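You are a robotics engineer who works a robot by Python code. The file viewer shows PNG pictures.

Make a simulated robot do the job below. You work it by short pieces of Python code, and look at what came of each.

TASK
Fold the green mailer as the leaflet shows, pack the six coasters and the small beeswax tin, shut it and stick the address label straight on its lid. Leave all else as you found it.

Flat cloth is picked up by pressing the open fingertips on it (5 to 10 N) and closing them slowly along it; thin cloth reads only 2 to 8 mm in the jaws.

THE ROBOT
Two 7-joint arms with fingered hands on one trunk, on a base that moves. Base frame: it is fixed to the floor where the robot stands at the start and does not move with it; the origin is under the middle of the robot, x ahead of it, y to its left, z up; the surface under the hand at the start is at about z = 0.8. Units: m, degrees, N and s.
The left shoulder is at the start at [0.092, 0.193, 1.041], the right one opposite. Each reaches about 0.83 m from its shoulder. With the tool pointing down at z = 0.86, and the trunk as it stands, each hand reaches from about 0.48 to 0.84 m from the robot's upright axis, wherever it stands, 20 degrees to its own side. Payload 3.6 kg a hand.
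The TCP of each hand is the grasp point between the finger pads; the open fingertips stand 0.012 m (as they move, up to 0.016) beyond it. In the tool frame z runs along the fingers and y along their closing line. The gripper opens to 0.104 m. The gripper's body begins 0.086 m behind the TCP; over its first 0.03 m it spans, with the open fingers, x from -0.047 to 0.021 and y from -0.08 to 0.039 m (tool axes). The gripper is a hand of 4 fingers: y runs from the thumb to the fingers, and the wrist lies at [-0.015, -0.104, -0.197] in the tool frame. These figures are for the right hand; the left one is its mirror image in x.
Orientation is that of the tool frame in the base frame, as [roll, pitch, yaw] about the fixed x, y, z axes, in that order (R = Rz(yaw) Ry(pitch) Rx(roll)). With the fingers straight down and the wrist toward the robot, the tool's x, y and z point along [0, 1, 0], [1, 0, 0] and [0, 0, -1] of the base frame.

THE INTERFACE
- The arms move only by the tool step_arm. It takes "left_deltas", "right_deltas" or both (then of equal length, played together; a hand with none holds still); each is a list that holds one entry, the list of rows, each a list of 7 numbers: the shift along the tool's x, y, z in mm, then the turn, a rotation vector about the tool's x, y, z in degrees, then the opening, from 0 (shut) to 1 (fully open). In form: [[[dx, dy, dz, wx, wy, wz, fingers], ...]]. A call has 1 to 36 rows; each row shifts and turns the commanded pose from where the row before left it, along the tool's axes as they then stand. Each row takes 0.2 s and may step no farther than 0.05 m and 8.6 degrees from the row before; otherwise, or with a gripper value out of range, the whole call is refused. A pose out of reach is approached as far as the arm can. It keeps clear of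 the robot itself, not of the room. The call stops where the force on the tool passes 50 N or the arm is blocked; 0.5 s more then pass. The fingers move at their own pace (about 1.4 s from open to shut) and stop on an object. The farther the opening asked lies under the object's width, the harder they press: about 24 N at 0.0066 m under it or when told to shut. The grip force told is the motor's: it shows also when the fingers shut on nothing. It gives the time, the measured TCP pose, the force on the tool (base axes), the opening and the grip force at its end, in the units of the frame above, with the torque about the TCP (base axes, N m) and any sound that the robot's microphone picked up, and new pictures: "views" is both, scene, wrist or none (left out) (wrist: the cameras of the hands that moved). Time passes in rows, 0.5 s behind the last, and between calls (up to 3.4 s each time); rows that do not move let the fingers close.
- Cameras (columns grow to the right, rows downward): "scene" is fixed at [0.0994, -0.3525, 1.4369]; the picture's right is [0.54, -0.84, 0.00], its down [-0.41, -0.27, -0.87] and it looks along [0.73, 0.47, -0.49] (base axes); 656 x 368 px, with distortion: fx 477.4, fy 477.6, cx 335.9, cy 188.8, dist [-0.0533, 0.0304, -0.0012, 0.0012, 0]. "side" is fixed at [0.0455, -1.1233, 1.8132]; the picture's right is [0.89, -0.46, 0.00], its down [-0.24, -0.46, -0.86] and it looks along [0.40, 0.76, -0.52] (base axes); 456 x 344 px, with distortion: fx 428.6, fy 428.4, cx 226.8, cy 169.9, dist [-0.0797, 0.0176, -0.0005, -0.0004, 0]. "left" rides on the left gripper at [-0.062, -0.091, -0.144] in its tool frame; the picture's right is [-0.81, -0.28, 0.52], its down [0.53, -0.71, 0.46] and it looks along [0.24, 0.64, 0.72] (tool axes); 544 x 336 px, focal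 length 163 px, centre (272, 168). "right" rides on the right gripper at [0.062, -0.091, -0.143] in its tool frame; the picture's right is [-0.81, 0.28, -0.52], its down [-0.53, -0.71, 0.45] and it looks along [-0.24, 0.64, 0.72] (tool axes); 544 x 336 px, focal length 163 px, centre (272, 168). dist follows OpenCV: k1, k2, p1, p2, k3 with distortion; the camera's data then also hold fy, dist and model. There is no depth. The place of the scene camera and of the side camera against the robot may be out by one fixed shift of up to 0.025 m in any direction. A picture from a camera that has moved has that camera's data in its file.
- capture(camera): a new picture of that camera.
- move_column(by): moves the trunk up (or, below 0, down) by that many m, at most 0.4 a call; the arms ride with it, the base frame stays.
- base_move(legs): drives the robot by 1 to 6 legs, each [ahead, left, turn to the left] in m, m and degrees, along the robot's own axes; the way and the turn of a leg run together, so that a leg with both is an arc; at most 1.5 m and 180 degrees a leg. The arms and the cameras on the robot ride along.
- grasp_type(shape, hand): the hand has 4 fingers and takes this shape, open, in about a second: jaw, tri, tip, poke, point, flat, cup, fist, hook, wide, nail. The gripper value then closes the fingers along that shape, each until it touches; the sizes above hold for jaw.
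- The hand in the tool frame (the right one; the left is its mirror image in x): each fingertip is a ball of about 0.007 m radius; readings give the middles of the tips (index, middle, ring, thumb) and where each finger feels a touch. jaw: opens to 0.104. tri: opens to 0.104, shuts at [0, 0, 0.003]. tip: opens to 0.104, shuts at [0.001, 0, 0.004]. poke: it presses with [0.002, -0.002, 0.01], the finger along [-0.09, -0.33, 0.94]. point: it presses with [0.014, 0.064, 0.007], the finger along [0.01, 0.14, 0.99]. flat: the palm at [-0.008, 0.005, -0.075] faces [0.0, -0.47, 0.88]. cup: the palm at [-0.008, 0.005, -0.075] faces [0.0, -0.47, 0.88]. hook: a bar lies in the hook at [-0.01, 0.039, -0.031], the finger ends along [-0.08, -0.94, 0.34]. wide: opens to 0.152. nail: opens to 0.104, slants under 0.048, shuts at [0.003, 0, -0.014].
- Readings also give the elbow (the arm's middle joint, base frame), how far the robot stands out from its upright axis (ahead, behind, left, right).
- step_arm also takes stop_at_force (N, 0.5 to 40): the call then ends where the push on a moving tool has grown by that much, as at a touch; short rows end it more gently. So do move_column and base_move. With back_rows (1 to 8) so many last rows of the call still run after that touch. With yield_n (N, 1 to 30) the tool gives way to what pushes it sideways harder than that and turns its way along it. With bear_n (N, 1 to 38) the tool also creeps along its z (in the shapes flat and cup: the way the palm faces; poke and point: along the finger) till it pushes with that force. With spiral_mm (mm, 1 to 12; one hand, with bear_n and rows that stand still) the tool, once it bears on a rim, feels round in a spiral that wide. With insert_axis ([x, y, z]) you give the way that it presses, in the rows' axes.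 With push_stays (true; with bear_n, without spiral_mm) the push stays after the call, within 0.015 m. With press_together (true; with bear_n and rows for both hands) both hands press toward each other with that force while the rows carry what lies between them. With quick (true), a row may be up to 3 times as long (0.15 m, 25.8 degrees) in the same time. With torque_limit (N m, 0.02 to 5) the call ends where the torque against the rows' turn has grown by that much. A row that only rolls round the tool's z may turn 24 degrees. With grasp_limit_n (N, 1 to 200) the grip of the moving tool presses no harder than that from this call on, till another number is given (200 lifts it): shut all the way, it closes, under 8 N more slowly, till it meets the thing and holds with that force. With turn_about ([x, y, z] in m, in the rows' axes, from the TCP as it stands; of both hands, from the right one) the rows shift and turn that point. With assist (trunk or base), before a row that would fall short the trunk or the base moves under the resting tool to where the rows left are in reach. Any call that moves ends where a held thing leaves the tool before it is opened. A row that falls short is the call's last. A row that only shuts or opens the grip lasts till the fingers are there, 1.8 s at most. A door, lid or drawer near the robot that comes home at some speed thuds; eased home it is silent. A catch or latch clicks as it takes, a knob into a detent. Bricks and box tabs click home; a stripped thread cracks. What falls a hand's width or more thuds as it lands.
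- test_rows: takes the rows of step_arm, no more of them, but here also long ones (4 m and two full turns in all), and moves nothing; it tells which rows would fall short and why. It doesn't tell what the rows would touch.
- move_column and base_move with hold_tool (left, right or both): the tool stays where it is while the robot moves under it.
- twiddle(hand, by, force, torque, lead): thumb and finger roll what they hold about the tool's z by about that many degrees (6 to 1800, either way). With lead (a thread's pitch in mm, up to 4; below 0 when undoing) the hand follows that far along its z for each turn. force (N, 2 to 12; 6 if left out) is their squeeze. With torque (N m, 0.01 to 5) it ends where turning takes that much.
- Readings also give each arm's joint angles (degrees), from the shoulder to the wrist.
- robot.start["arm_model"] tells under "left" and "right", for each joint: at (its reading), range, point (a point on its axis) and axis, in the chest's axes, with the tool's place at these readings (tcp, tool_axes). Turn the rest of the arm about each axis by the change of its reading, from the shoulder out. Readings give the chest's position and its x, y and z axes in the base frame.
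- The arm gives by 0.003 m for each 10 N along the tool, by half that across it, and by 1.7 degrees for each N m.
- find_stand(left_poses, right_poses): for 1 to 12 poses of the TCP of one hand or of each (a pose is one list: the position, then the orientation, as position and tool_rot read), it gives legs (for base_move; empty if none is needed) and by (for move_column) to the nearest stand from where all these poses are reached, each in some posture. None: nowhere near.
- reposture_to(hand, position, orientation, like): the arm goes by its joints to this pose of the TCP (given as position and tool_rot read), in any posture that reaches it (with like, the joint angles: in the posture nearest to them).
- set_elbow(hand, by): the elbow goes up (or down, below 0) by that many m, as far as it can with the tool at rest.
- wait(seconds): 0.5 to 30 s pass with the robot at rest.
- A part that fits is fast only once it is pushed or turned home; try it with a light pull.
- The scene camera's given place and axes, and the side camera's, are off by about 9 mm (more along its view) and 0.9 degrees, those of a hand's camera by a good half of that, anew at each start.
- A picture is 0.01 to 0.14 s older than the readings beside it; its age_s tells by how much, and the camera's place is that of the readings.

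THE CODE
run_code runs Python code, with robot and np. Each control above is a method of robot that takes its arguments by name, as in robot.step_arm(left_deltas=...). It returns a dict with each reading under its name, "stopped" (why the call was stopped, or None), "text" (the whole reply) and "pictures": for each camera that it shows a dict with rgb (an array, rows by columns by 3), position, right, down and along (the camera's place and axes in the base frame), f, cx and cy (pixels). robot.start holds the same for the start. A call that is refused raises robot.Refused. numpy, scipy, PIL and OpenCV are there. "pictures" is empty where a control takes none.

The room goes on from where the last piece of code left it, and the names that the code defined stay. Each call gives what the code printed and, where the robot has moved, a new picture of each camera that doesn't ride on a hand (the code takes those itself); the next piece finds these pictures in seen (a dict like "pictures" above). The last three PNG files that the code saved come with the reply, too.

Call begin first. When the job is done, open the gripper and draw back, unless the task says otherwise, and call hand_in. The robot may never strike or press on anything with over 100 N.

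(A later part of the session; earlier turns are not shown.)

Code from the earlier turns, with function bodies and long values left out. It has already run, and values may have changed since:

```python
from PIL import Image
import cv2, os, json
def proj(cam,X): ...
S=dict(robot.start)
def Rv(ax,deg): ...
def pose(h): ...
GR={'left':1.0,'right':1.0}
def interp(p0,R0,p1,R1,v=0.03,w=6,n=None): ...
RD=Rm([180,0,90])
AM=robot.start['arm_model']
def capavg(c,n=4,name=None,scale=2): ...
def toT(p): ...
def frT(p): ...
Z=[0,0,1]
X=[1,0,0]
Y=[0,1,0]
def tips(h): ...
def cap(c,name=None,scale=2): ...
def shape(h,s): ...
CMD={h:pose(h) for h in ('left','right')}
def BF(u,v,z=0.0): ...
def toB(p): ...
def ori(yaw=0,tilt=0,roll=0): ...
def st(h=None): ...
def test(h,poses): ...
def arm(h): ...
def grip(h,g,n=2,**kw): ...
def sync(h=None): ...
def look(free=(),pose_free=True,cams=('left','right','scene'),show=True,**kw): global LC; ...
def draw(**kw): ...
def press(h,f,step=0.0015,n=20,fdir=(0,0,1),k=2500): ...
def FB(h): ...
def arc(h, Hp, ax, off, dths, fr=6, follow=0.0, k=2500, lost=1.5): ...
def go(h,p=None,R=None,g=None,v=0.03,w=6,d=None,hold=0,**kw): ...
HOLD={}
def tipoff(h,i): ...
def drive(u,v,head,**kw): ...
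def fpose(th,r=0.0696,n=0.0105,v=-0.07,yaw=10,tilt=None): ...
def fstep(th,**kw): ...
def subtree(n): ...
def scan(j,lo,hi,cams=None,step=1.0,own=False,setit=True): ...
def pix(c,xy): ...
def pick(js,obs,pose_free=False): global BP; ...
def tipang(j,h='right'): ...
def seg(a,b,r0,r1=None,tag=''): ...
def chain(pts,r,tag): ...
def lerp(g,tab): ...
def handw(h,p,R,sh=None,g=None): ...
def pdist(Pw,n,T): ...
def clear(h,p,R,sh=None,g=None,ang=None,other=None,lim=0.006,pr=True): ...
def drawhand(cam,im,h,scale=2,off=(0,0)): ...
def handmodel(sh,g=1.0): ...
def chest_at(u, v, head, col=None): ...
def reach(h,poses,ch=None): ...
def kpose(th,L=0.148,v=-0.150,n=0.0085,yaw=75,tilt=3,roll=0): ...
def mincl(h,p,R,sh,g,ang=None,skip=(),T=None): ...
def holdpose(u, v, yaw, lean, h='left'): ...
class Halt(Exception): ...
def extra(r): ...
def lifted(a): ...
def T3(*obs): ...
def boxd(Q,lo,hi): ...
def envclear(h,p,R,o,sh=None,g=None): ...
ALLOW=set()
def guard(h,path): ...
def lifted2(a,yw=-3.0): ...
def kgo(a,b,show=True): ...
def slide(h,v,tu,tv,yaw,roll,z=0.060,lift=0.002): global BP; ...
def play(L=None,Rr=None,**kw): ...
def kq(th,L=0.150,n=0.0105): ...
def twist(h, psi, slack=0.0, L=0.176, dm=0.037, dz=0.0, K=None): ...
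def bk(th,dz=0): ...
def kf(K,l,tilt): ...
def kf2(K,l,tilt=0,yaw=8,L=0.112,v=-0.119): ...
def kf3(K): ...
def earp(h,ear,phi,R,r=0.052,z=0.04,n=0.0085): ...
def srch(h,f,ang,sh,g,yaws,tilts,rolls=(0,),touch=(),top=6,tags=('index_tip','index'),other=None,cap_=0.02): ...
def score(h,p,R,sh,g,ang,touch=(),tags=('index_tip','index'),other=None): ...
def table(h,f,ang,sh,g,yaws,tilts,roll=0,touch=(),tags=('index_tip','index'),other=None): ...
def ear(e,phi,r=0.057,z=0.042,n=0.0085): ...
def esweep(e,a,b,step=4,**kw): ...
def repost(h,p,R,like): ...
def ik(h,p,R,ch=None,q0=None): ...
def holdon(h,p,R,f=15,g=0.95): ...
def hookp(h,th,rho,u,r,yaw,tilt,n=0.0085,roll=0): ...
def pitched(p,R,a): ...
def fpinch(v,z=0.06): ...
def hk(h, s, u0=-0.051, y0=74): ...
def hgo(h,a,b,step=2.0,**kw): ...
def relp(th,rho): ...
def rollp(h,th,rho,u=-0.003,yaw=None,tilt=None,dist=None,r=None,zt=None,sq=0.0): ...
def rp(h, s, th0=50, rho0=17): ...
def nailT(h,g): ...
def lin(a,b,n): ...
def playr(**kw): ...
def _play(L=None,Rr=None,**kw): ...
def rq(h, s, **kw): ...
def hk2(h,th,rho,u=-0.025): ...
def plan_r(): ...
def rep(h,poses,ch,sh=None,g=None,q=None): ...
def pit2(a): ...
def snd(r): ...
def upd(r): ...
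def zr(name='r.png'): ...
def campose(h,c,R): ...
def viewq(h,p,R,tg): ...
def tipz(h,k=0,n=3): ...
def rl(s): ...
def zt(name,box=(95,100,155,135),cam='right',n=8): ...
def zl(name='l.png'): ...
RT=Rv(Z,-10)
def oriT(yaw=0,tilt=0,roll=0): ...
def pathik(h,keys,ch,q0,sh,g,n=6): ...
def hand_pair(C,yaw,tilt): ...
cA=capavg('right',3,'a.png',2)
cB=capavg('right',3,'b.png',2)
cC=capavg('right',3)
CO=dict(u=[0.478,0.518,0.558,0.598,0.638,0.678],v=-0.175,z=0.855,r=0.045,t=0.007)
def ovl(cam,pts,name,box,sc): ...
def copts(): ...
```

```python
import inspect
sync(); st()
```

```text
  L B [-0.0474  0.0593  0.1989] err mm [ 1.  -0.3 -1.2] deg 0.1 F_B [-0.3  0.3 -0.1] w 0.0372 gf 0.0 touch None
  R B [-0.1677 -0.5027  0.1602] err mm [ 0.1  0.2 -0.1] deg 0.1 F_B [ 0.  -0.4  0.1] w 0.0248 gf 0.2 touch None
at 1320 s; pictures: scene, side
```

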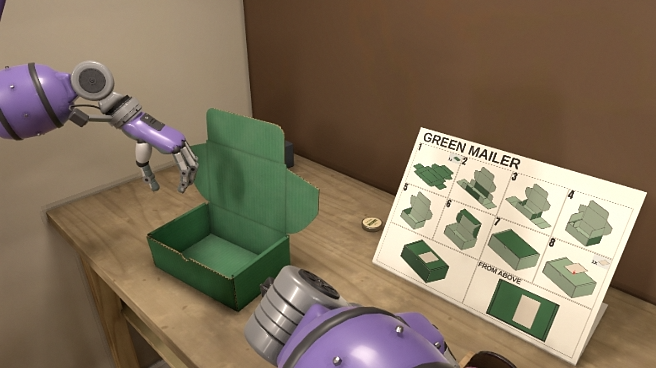

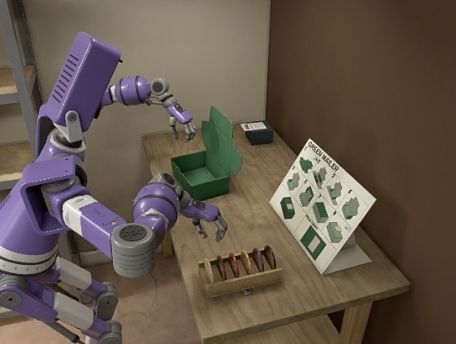

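```python
print(CO, ALLOW, HOLD, GR); arm('left'); arm('right')
print([k for k in S.keys()])
```

```text
{'u': [0.478, 0.518, 0.558, 0.598, 0.638, 0.678], 'v': -0.175, 'z': 0.855, 'r': 0.045, 't': 0.007} set() {'left': False, 'right': False} {'left': 0.35, 'right': 0.25}
  left q [104.9, 79.8, -66.5, 99.0, 106.6, -67.2, -29.7] elbowT [0.194 0.592 1.147]
  right q [122.8, 65.7, -99.2, 140.6, 39.8, -90.1, 96.8] elbowT [ 0.262 -0.364  1.164]
['stopped', 'text', 'time', 'left_position', 'left_tool_rot', 'left_wrist_force', 'left_ft_torque', 'left_gripper_width', 'left_finger_force', 'left_shape', 'left_fingertips', 'left_joint angles', 'left_elbow', 'right_position', 'right_tool_rot', 'right_wrist_force', 'right_ft_torque', 'right_gripper_width', 'right_finger_force', 'right_shape', 'right_fingertips', 'right_joint angles', 'right_elbow', 'trunk travel left (down, up)', 'robot x, y, heading', 'stands out', 'chest position', 'chest axes', 'pictures', 'arm_model', "left joints allow a turn about the tool's z of", "right joints allow a turn about the tool's z of", 'stopped in row 22 (right hand)', 'stopped in row 12 (left hand)', 'stopped in row 2 (left hand)', 'stops so far', 'stopped in row 9 (left hand)', 'right hand out of reach, approached as far as the arm can', 'stopped in row 4 (left hand)', 'stopped in row 10 (right hand)', 'stopped in row 3 (left hand)', 'stopped in row 28 (right hand)', 'heard', 'stopped in row 4 (right hand)']
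at 1320 s; pictures: none, as the robot has not moved
```

```python
CO['z']=0.8525; CO['r']=0.044; CO['u']=[0.477,0.517,0.557,0.597,0.637,0.677]
def pickpose(i,dz=0.0):
    R=oriT(0,0); C=frT([CO['u'][i],CO['v'],CO['z']+dz]); return C-R[:,2]*0.032-R@[-0.003,0,0.003],R
ch=(np.array(S['chest position']),np.array(S['chest axes']))
p,R=pickpose(0,0.035)
print(toT(p)); print(test('right',interp(*CMD['right'],*pickpose(0,0.06),0.03,6)+[pickpose(0,0.03),pickpose(0)]))
ALLOW.add('rack')
go('right',*pickpose(0,0.06),v=0.02)
go('right',p,R,v=0.015,hold=2); st('right'); arm('right')
c=capavg('right',3); ovl(c,copts(),'r.png',(100,0,480,336),3)
print(toT(tips('right')).round(4))
```

```text
[ 0.477  -0.172   0.9225]
every row is in reach
  R B [-0.1986 -0.5406  0.1225] err mm [-1.2  0.3 -0. ] deg 0.1 F_B [-0.2  0.2  0.1] w 0.0248 gf 0.1 touch None
  right q [120.2, 82.6, -99.6, 135.7, 51.6, -63.7, 62.6] elbowT [ 0.176 -0.4    1.152]
[[ 0.4951 -0.1667  0.9187]
 [ 0.4958 -0.1832  0.9191]
 [ 0.4955 -0.1997  0.9232]
 [ 0.4546 -0.172   0.9193]]
at 1323 s; pictures: scene, side, r.png
```

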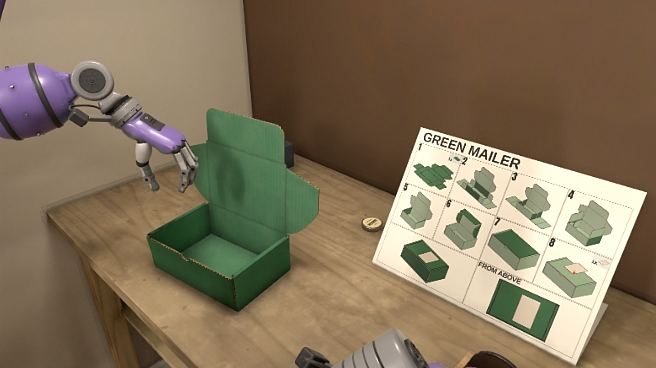

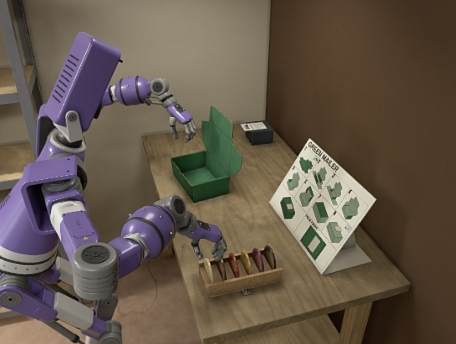

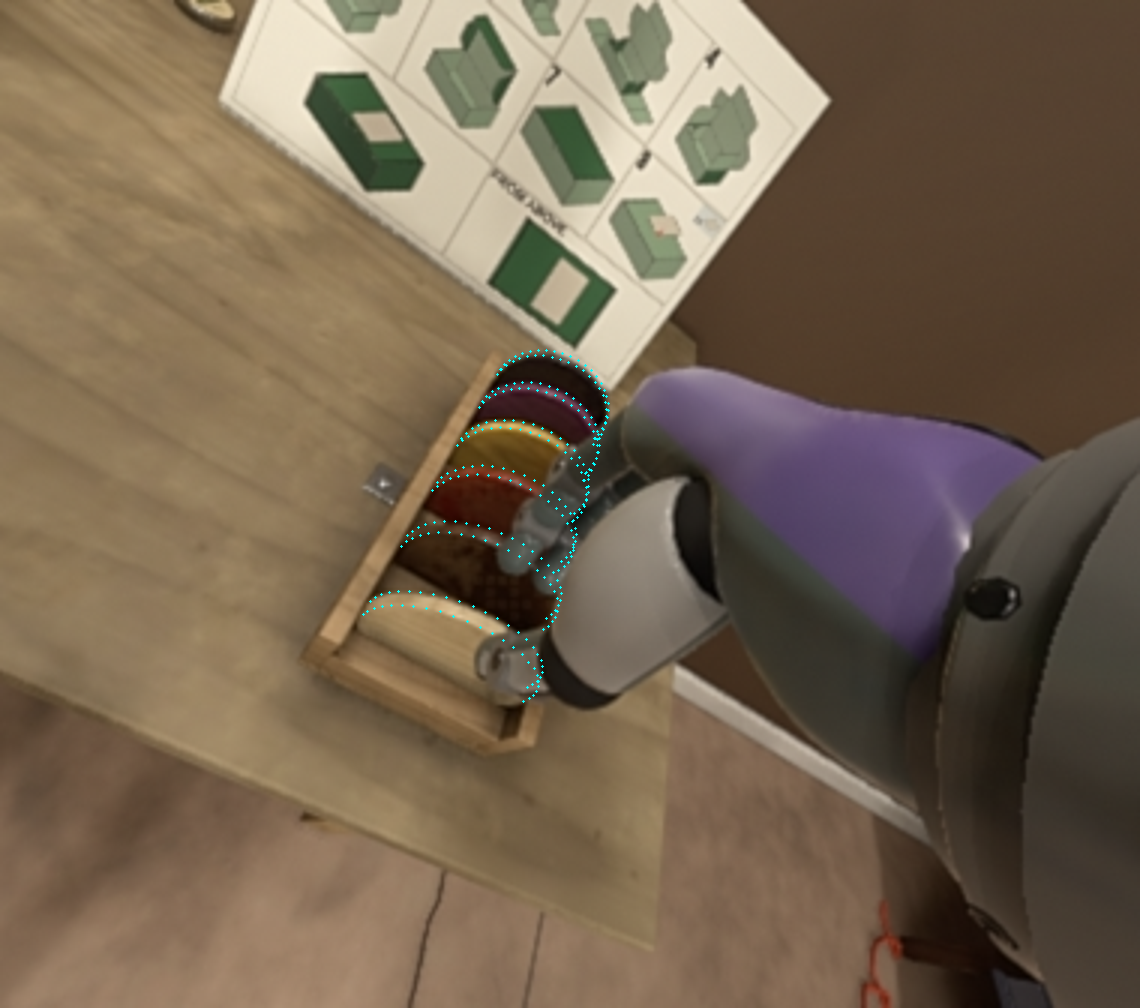

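```python
p,R=pickpose(0)
r=go('right',p,R,v=0.005,hold=2,stop_at_force=4); st('right')
if not r['stopped']:
    grip('right',0.0,n=3,grasp_limit_n=15); go('right',hold=2); st('right')
print(toT(tips('right')).round(4), np.array(S['right_mean force'])@RT)
c=capavg('right',3); ovl(c,copts(),'r.png',(100,80,400,300),3)
```

```text
R B [-0.199  -0.5404  0.0881] err mm [-1.6  0.5  0.6] deg 0.2 F_B [-1.8  0.1  1.7] w 0.0238 gf 0.1 touch [None, [-0.0117, 0.0421, -0.007], None, None]
  R B [-0.1982 -0.542   0.0871] err mm [-0.9 -1.1 -0.4] deg 0.2 F_B [ 0.9 -0.9  0.1] w 0.0007 gf 15.1 touch [[0.0087, 0.0022, 0.0047], [-0.0098, 0.0015, 0.0032], [-0.0268, 0.0009, 0.0013], [0.0002, -0.0051, 0.0032]]
[[ 0.4822 -0.1658  0.8834]
 [ 0.484  -0.1829  0.8845]
 [ 0.4826 -0.2009  0.8864]
 [ 0.4666 -0.1729  0.8829]] [ 1.0739 -0.7347  0.1   ]
at 1327 s; pictures: scene, side, r.png
```

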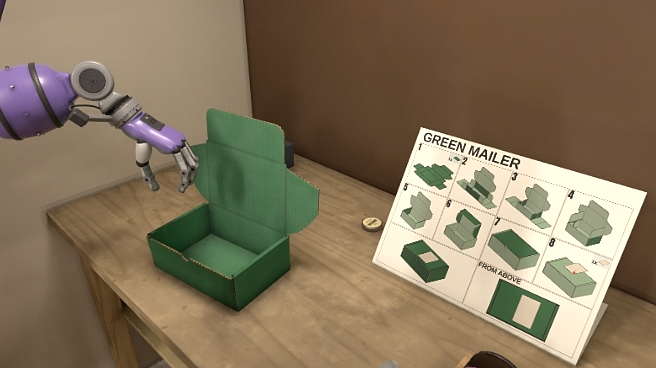

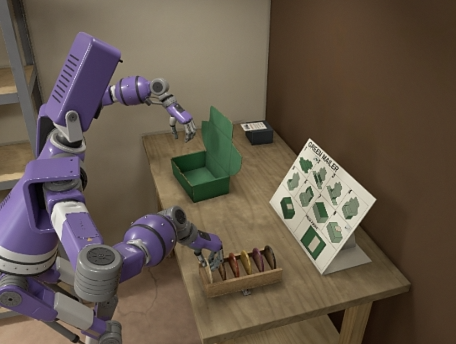

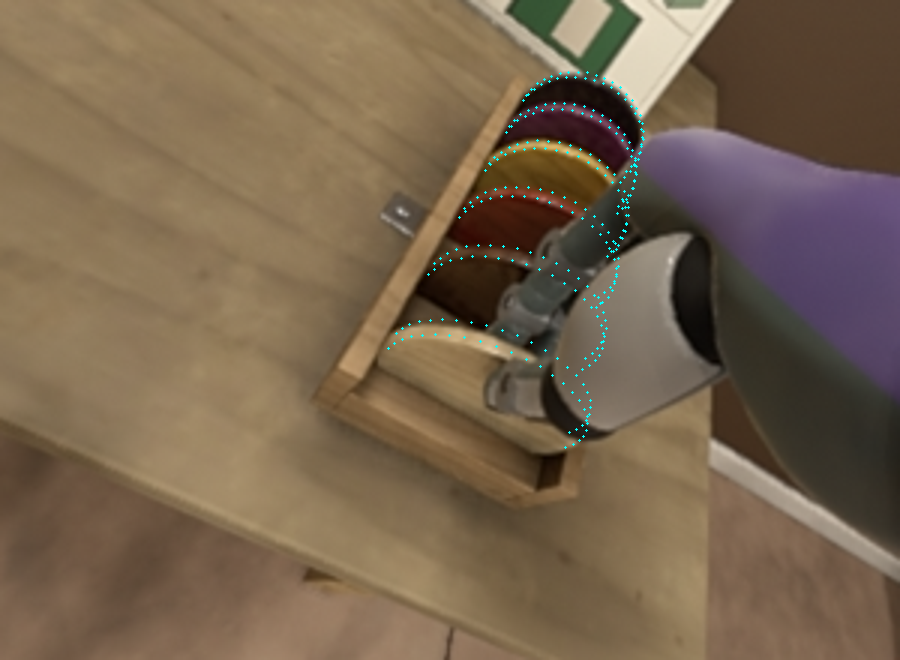

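```python
HOLD['right']=True
r=go('right',d=[0,0,0.02],v=0.005,hold=2,stop_at_force=6); st('right')
if not r['stopped']:
    r=go('right',d=[0,0,0.06],v=0.012,hold=2); st('right')
c=capavg('right',3,'r.png',2)
```

```text
R B [-0.1975 -0.5409  0.1084] err mm [-0.1  0.   0.9] deg 0.1 F_B [ 0.3 -0.  -1.1] w 0.0002 gf 15.3 touch [[0.0085, 0.0025, 0.0047], [-0.01, 0.0012, 0.0038], [-0.0276, 0.0017, 0.0009], [0.0013, -0.0046, 0.0035]]
  R B [-0.1983 -0.5407  0.1681] err mm [-0.9  0.2  0.6] deg 0.1 F_B [-0.4  0.5 -0.4] w 0.0002 gf 15.1 touch [[0.0055, 0.0037, 0.005], [-0.0092, 0.0012, 0.0036], [-0.0272, -0.0022, -0.0006], [0.0006, -0.0037, 0.0038]]
at 1330 s; pictures: scene, side, r.png
```

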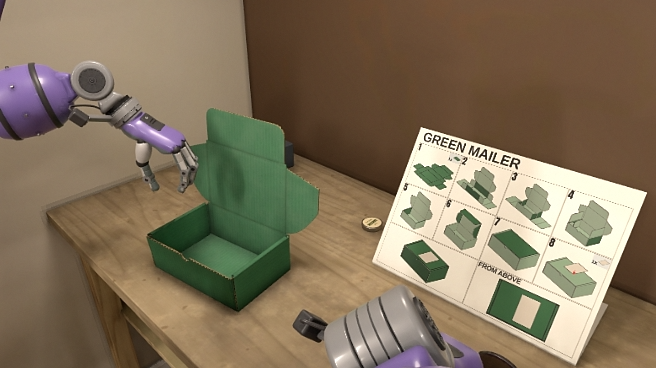

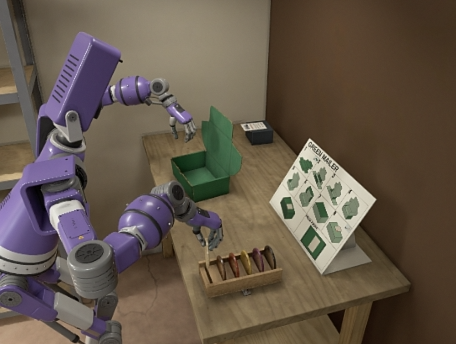

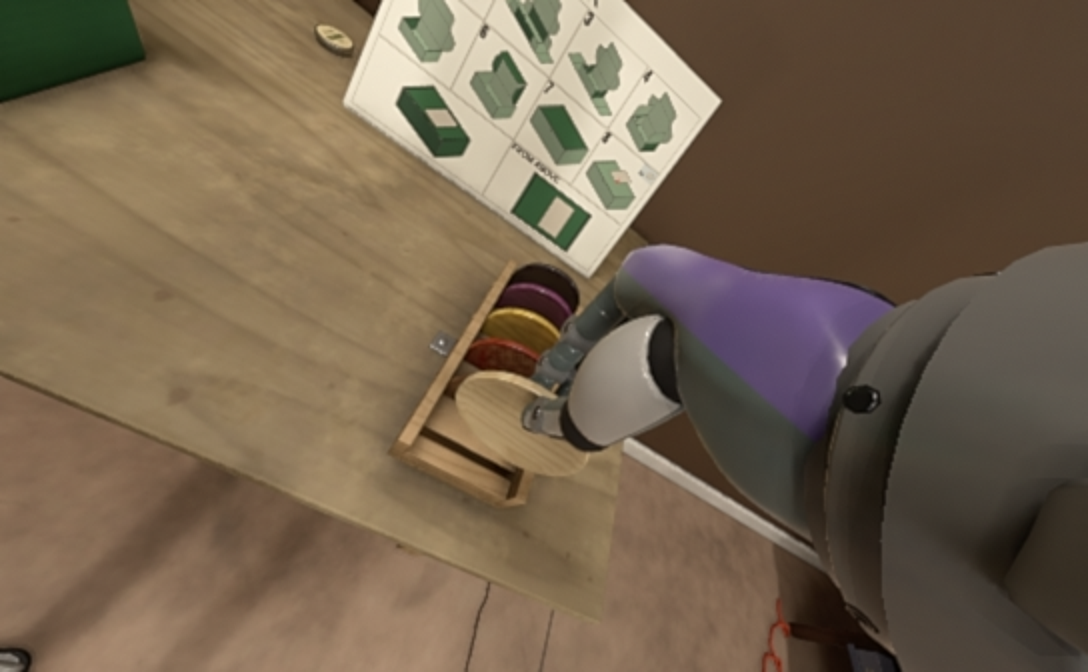

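```python
print(np.array(S['right_fingertips']))
HC=frT([0.58,0.10,1.07])
(pr,Rr_),(pl,Rl_)=hand_pair(HC,35,70)
go('right',d=[0,0,0.04],v=0.02)
ALLOW.discard('rack')
pa=interp(*CMD['right'],pr,Rr_,0.02,4)
print(len(pa),test('right',pa))
Q,E,C,o=pathik('right',[CMD['right'],(pr,Rr_)],None,S['right_joint angles'],'jaw',0.0); print(Q.round(0),E,C)
```

```text
[[ 0.0061  0.0079  0.0047]
 [-0.0106  0.0057  0.0032]
 [-0.0287  0.0031 -0.0018]
 [ 0.0025 -0.009   0.0027]]
20 right hand would fall short: row 6, 7, 8, 9, 11 (row 6: joint 4 at its end (1 is at the shoulder); short by 0.007 m and 2.0 degrees; another posture of the arm reaches the last pose; with assist the robot looks for a place from which the rows are in reach)
[[113.  82. -76. 139.  61. -70.  59.]
 [112.  81. -76. 141.  55. -64.  62.]
 [110.  80. -75. 141.  51. -58.  63.]
 [107.  79. -75. 141.  45. -51.  65.]
 [105.  77. -77. 141.  33. -43.  70.]
 [104.  75. -82. 141.  12. -38.  83.]
 [103.  71. -87. 141. -11. -40.  97.]
 [100.  65. -88. 141. -25. -48. 102.]
 [ 99.  60. -90. 138. -37. -49. 107.]
 [ 98.  55. -92. 133. -50. -49. 113.]] 16.94495591491757 0.10051855413685806
at 1331 s; pictures: scene, side
```

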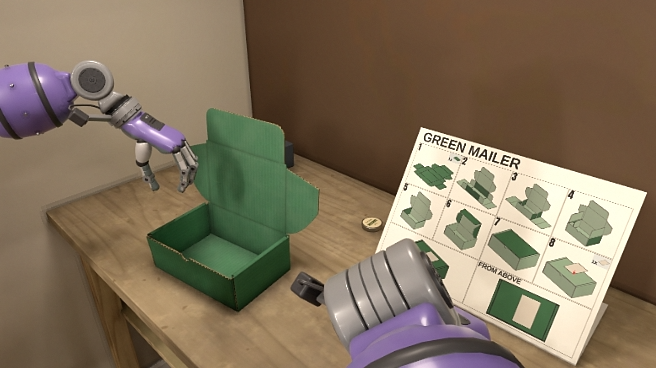

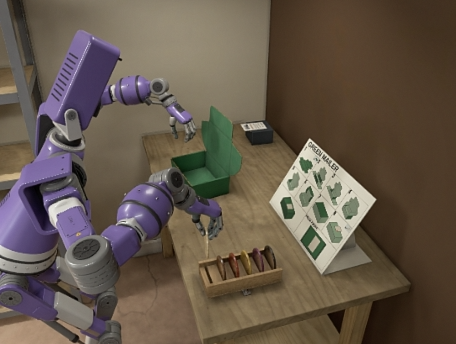

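```python
W1=(frT([0.55,-0.08,1.01]),oriT(10,10))
Q,E,C,o=pathik('right',[CMD['right'],W1,(pr,Rr_)],None,S['right_joint angles'],'jaw',0.0); print(Q.round(0),E,C)
pa=interp(*CMD['right'],*W1,0.02,4)+interp(*W1,pr,Rr_,0.02,4)
t=test('right',pa); print(len(pa),t)
if 'every row' in t:
    play(Rr=pa+[pa[-1]]*2); st('right'); arm('right'); print(np.array(S['right_fingertips']))
    capavg('right',3,'r.png',2); capavg('left',3,'l.png',2)
```

```text
[[113.  76. -76. 134.  62. -74.  57.]
 [113.  70. -76. 132.  58. -72.  58.]
 [112.  65. -77. 129.  53. -70.  59.]
 [111.  66. -78. 133.  45. -64.  63.]
 [109.  66. -80. 136.  35. -60.  69.]
 [108.  66. -81. 139.  23. -55.  75.]
 [106.  65. -84. 140.   9. -52.  82.]
 [103.  64. -86. 140.  -5. -50.  90.]
 [101.  61. -88. 139. -20. -49.  98.]
 [ 99.  58. -90. 136. -35. -48. 106.]
 [ 98.  55. -92. 133. -50. -49. 113.]] 0.0013515984156404212 0.09375040479108421
23 every row is in reach
  R B [-0.0843 -0.3001  0.2817] err mm [ 0.7 -0.5 -0.3] deg 0.1 F_B [ 0.2  0.  -0.1] w 0.0002 gf 15.1 touch [[0.0119, -0.0016, 0.0037], [-0.0105, 0.0004, 0.0044], [-0.028, 0.0012, 0.0011], [0.0013, -0.0084, 0.0034]]
  right q [87.6, 54.3, -80.3, 132.8, -48.1, -44.0, 107.7] elbowT [ 0.288 -0.33   1.061]
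[[ 0.0118  0.0026  0.0038]
 [-0.0109  0.0063  0.0041]
 [-0.0268  0.0053  0.0002]
 [-0.0004 -0.0122  0.0041]]
at 1337 s; pictures: scene, side, r.png, l.png
```

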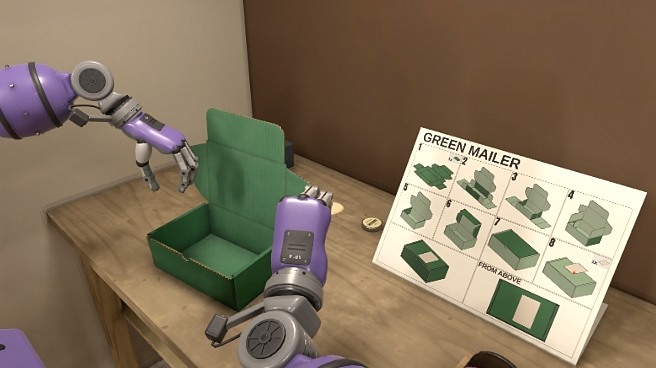

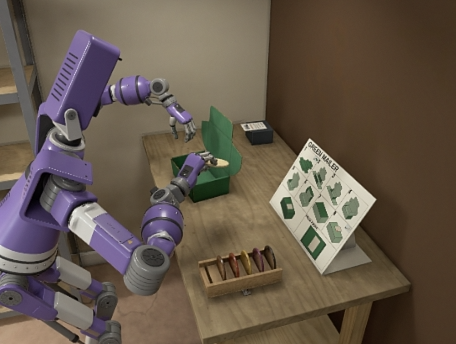

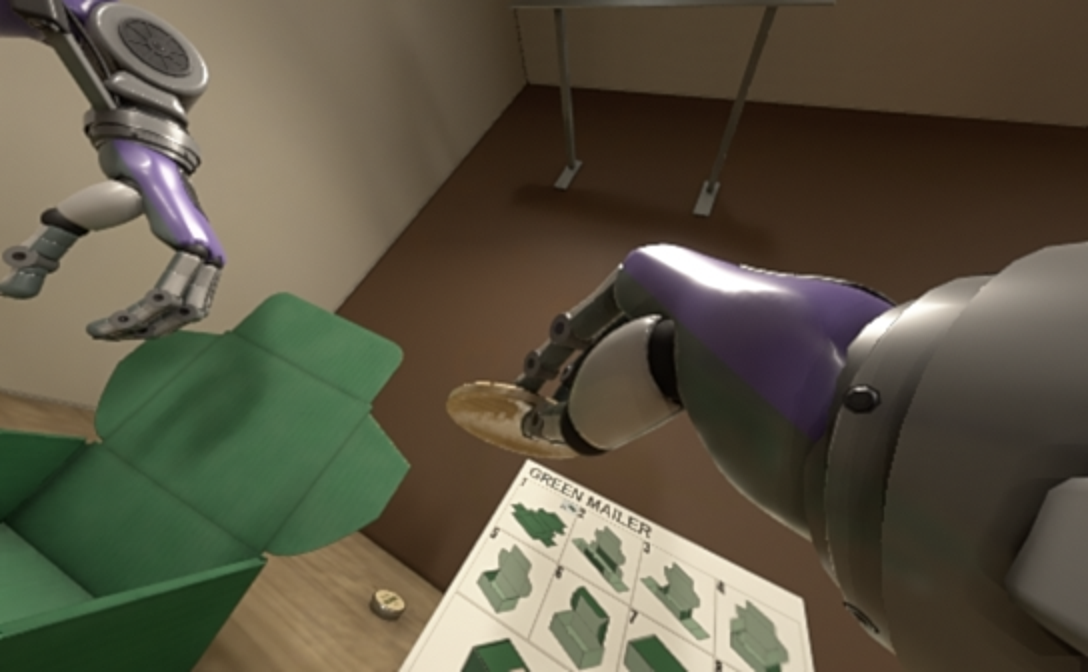

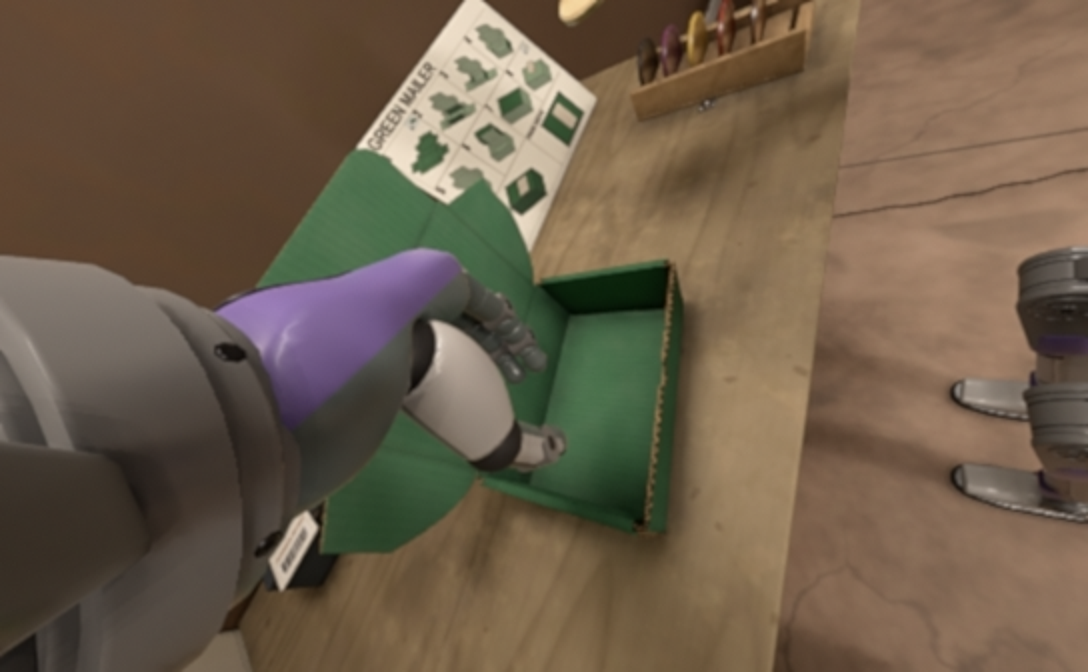

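```python
print(toT(pl),toB(pl)); print((RT.T@Rl_).round(2))
pre=(pl-Rl_[:,2]*0.05,Rl_)
up=(BF(-0.07,0.0,0.30),ori(-55,0))
keys=[CMD['left'],up,pre,(pl,Rl_)]
Q,E,C,o=pathik('left',keys,None,S['left_joint angles'],'tri',1.0); print(Q.round(0),E,C,toT(o[3]))
oth=handw('right',*CMD['right'])
for a,b in zip(keys[:-1],keys[1:]):
    for k in interp(*a,*b,n=4): clear('left',*k,'tri',1.0,other=oth,lim=0.03)
print(test('left',interp(*keys[0],*up,0.03,6)+interp(*up,*pre,0.03,6)+interp(*pre,pl,Rl_,0.03,6)))
```

```text
[0.5785 0.0989 1.0707] [-0.0559 -0.2886  0.2707]
[[ 0.77  0.57 -0.28]
 [ 0.54 -0.82 -0.2 ]
 [-0.34 -0.   -0.94]]
[[116.  79. -74. 102. 107. -69. -24.]
 [119.  77. -71. 104. 106. -73. -18.]
 [122.  74. -69. 105. 106. -77. -13.]
 [122.  67. -69. 103. 106. -77.  -8.]
 [123.  60. -70. 100. 106. -77.  -4.]
 [123.  53. -71.  96. 107. -76.  -1.]
 [124.  45. -72.  90. 108. -75.   0.]
 [125.  37. -74.  84. 110. -74.   0.]
 [125.  29. -75.  75. 113. -73.  -1.]
 [121.  32. -77.  83. 109. -68.   2.]] 0.0012608345524081866 0.2265428333552463 [0.3899 0.4324 1.1791]
    
    
    
    
    
    
    
    
    index/other:25 index_tip/other:26
    index/other:20 index_tip/other:21
    index/other:17 index_tip/other:18 middle/other:30
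    index/other:19 index_tip/other:20 thumb/other:27
every row is in reach
at 1337 s; pictures: scene, side
```

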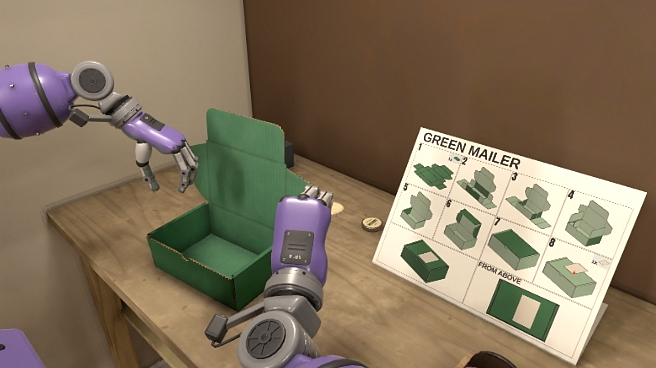

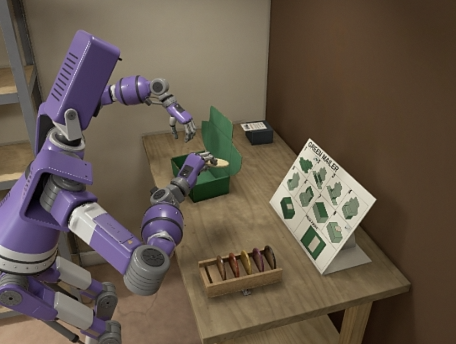

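```python
go('left',*up,v=0.03); shape('left','tri')
pre=(pl-Rl_[:,2]*0.06,Rl_)
go('left',*pre,v=0.025,hold=2); st(); print(np.array(S['left_fingertips'])); print(np.array(S['right_fingertips']))
cl=capavg('left',3); cr=capavg('right',3); cs=capavg('scene',3)
def discpts(C,n,r=0.044,t=0.006,m=48):
    a=np.linspace(0,2*np.pi,m,endpoint=False); e1=np.cross(n,[0.3,0.5,0.1]); e1/=np.linalg.norm(e1); e2=np.cross(n,e1)
    ring=r*(np.cos(a)[:,None]*e1+np.sin(a)[:,None]*e2)
    return np.vstack([C+ring+n*t/2,C+ring-n*t/2])
def discview(cam,C,n,name=None,r=0.044,t=0.006,sz=520):
    P_=discpts(C,n,r,t); uv=proj(cam,P_); c0=(uv.min(0)+uv.max(0))/2; hw=int((uv.max(0)-uv.min(0)).max()/2*1.45)+3
    box=np.array([int(c0[0])-hw,int(c0[1])-hw,int(c0[0])+hw,int(c0[1])+hw]); sc=sz/(2*hw)
    I=Image.fromarray(cam['rgb']).crop(tuple(box)).resize((sz,sz),Image.BICUBIC); A=np.array(I); B=A.copy()
    for k,(x,y) in enumerate((uv+.5-box[:2])*sc-.5): cv2.circle(A,(int(round(x)),int(round(y))),1,(0,255,255) if k<len(uv)/2 else (255,0,255),-1)
    return np.vstack([B,A])
p_,R_=pose('right'); C0=p_+R_@[-0.003,-0.0035,0.035]; n0=R_@np.array([0.1,1,0])/np.hypot(.1,1)
Image.fromarray(np.hstack([discview(c,C0,n0) for c in (cl,cr,cs)])).save('d.png')
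```

```text
L B [-0.0375 -0.2793  0.3276] err mm [-0.1  0.3  0.5] deg 0.3 F_B [-0.  -0.7  0.1] w 0.1017 gf 0.1 touch None
  R B [-0.0844 -0.3     0.2819] err mm [ 0.6 -0.4 -0.1] deg 0.2 F_B [0.  0.2 0. ] w 0.0003 gf 15.4 touch [[0.007, 0.0031, 0.0042], [-0.0107, 0.0035, 0.0038], [-0.0229, 0.004, 0.0039], [0.0006, -0.0038, 0.0043]]
[[-0.0084  0.0594  0.003 ]
 [ 0.0088  0.0585  0.0043]
 [ 0.025  -0.0062 -0.0555]
 [ 0.     -0.06    0.0021]]
[[ 0.0056  0.0064  0.0053]
 [-0.0104  0.0081  0.0038]
 [-0.0274  0.0051  0.0003]
 [ 0.001  -0.0094  0.0025]]
at 1343 s; pictures: scene, side, d.png
```

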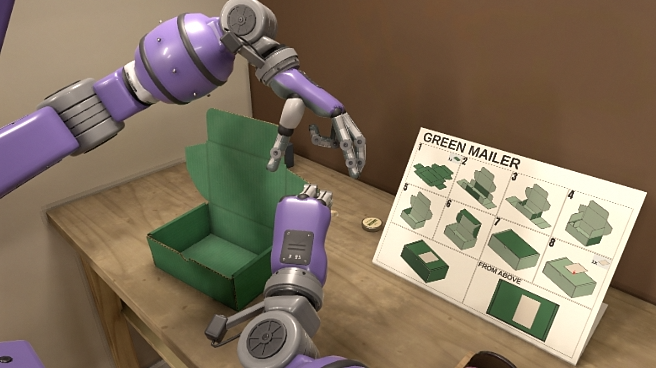

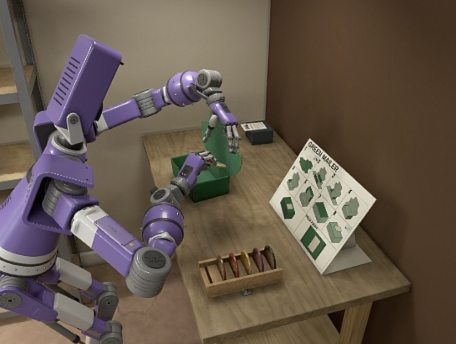

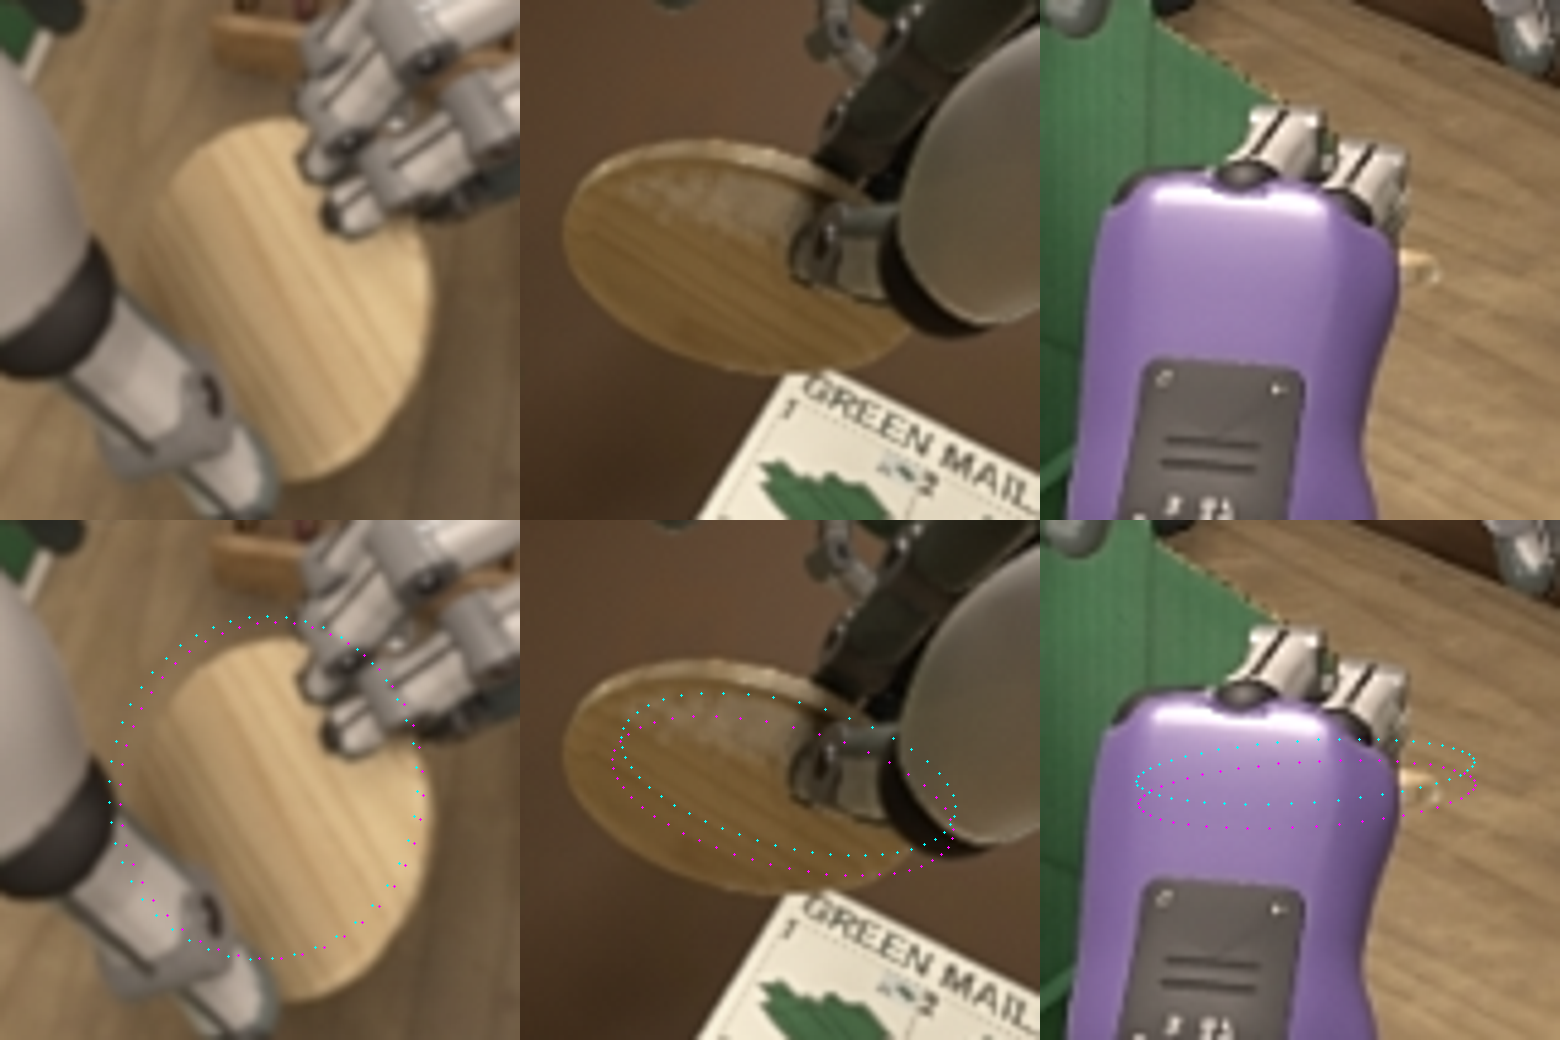

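```python
from scipy.optimize import minimize
from scipy.ndimage import map_coordinates, gaussian_filter
from scipy.spatial import ConvexHull
DR=0.044; DT=0.006
def occmask(cam,hands):
    H,W=cam['rgb'].shape[:2]; M=np.zeros((H,W),np.uint8)
    for Pw,r,t in hands:
        d=(Pw-cam['position'])@np.array(cam['along']); ok=d>0.02
        for (x,y),rr,dd in zip(proj(cam,Pw[ok]),r[ok],np.linalg.norm(Pw[ok]-cam['position'],axis=1)):
            if abs(x)<2000 and abs(y)<2000: cv2.circle(M,(int(round(x)),int(round(y))),int(cam['f']*rr/dd*1.15+1.5),1,-1)
    return M
def dpose(x,p_,R_):
    n=np.array([x[2],1,x[3]]); n/=np.linalg.norm(n)
    y=x[4]-(x[2]*x[0]+x[3]*(x[1]-0.004))
    return p_+R_@[x[0],y,x[1]],R_@n
def fitdisc(cams,h='right',x0=None,r=None,pr=True):
    p_,R_=pose(h); hands=[handw(k,*pose(k)) for k in('left','right')]
    Ms=[occmask(c,hands).astype(float) for c in cams]
    ft=np.array(S[h+'_fingertips']); y0=(ft[:2,1].mean()+ft[3,1])/2
    def grads(s):
        o=[]
        for c in cams:
            L=np.log(np.asarray(c['rgb'],float)+12); F=np.stack([L.mean(2),(L[...,0]-L[...,1])*2.5,(L[...,1]-L[...,2])*1.5],-1)
            o.append([[gaussian_filter(F[...,k],s,order=od) for k in range(3)] for od in((0,1),(1,0))])
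        return o
    def sc(x,G):
        C,n=dpose(x,p_,R_); P_=discpts(C,n,r or DR,DT,40); tot=0
        for c,g,M in zip(cams,G,Ms):
            uv=proj(c,P_); v=uv[ConvexHull(uv).vertices]; v2=np.roll(v,-1,0); m=(v+v2)/2; e=v2-v; L=np.linalg.norm(e,axis=1); nn=np.stack([e[:,1],-e[:,0]],1)/L[:,None]
            cc=[m[:,1],m[:,0]]; w=1-map_coordinates(M,cc,order=1,cval=1)
            d=np.sqrt(sum((map_coordinates(g[0][k],cc,order=1)*nn[:,0]+map_coordinates(g[1][k],cc,order=1)*nn[:,1])**2 for k in range(3)))
            tot+=(w*L/L.sum()*np.tanh(d/0.12)).sum()
        return -tot+((x[4]-y0)/0.006)**2*0.05
    G=grads(1.6); rs=np.random.RandomState(0); x0=np.array([0,0.033,0,0,y0]) if x0 is None else np.array(x0)
    X_=x0+rs.randn(500,5)*[0.008,0.005,0.08,0.08,0.0005]; f=np.array([sc(x,G) for x in X_]); s_=np.array([.002,.002,.03,.03,.001]); G2=grads(0.8); res=[]
    for x in X_[np.argsort(f)[:4]]:
        for g in(G,G2): o=minimize(sc,x,args=(g,),method='Nelder-Mead',options=dict(initial_simplex=np.vstack([x,x+np.diag(s_)]),xatol=2e-4,fatol=1e-3,maxfev=200)); x=o.x
        res.append((o.fun,x))
    res.sort(key=lambda a:a[0])
    if pr:
        for f_,x in res[:3]: print('   %.3f'%f_,(x*[1e3,1e3,57.3,57.3,1e3]).round(1))
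    return dpose(res[0][1],p_,R_)+(res[0][1],)
import time; t0=time.time()
C1,n1,x1=fitdisc([cl,cr]); print(time.time()-t0)
Image.fromarray(np.hstack([discview(c,C1,n1) for c in (cl,cr,cs)])).save('d.png')
```

```text
-1.018 [ 5.6 35.6  3.3 12.2  0.2]
   -1.018 [ 5.5 35.6  3.3 12.2  0.2]
   -1.018 [ 5.6 35.6  3.4 12.1  0.1]
1.232720136642456
at 1343 s; pictures: d.png
```

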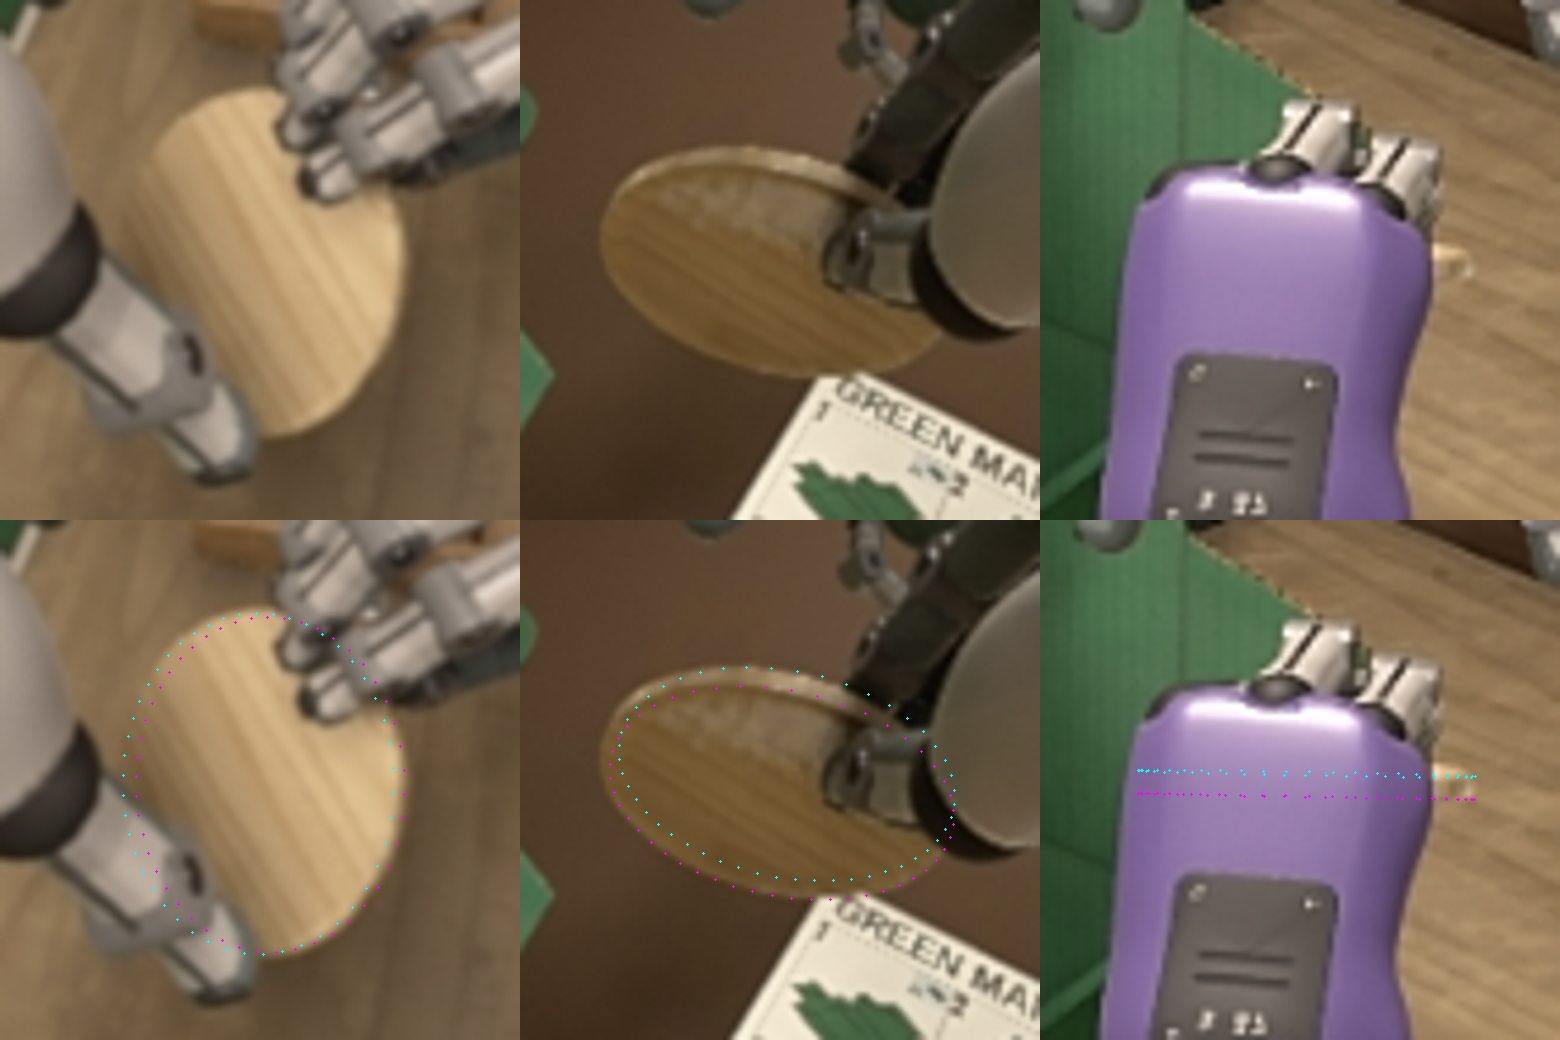

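```python
DR=0.045
for k in range(3):
    upd(robot.wait(seconds=0.5)); print(S['time'],(np.array(S['right_fingertips'])*1000).round(1).tolist(),S['right_finger_force'])
    cl=cap('left'); cr=cap('right')
    C1,n1,x1=fitdisc([cl,cr],x0=x1,pr=False); print((x1*[1e3,1e3,57.3,57.3,1e3]).round(1))
Image.fromarray(np.hstack([discview(c,C1,n1,r=DR) for c in (cl,cr)])).save('d.png')
```

```text
1343.0 [[7.2, 6.7, 4.7], [-10.4, 8.1, 3.8], [-27.4, 5.1, 0.3], [1.0, -9.4, 2.5]] 15.0
[ 6.5 38.   2.1 10.4 -0.5]
1343.5 [[7.2, 6.7, 4.7], [-10.4, 8.1, 3.8], [-27.4, 5.1, 0.3], [1.0, -9.4, 2.5]] 15.0
[ 6.  37.7  2.8 10.8 -0.1]
1344.0 [[7.2, 6.7, 4.7], [-10.4, 8.1, 3.8], [-27.4, 5.1, 0.3], [1.0, -9.4, 2.5]] 15.5
[ 6.4 38.   2.2 10.4 -0.4]
at 1344 s; pictures: scene, side, d.png
```

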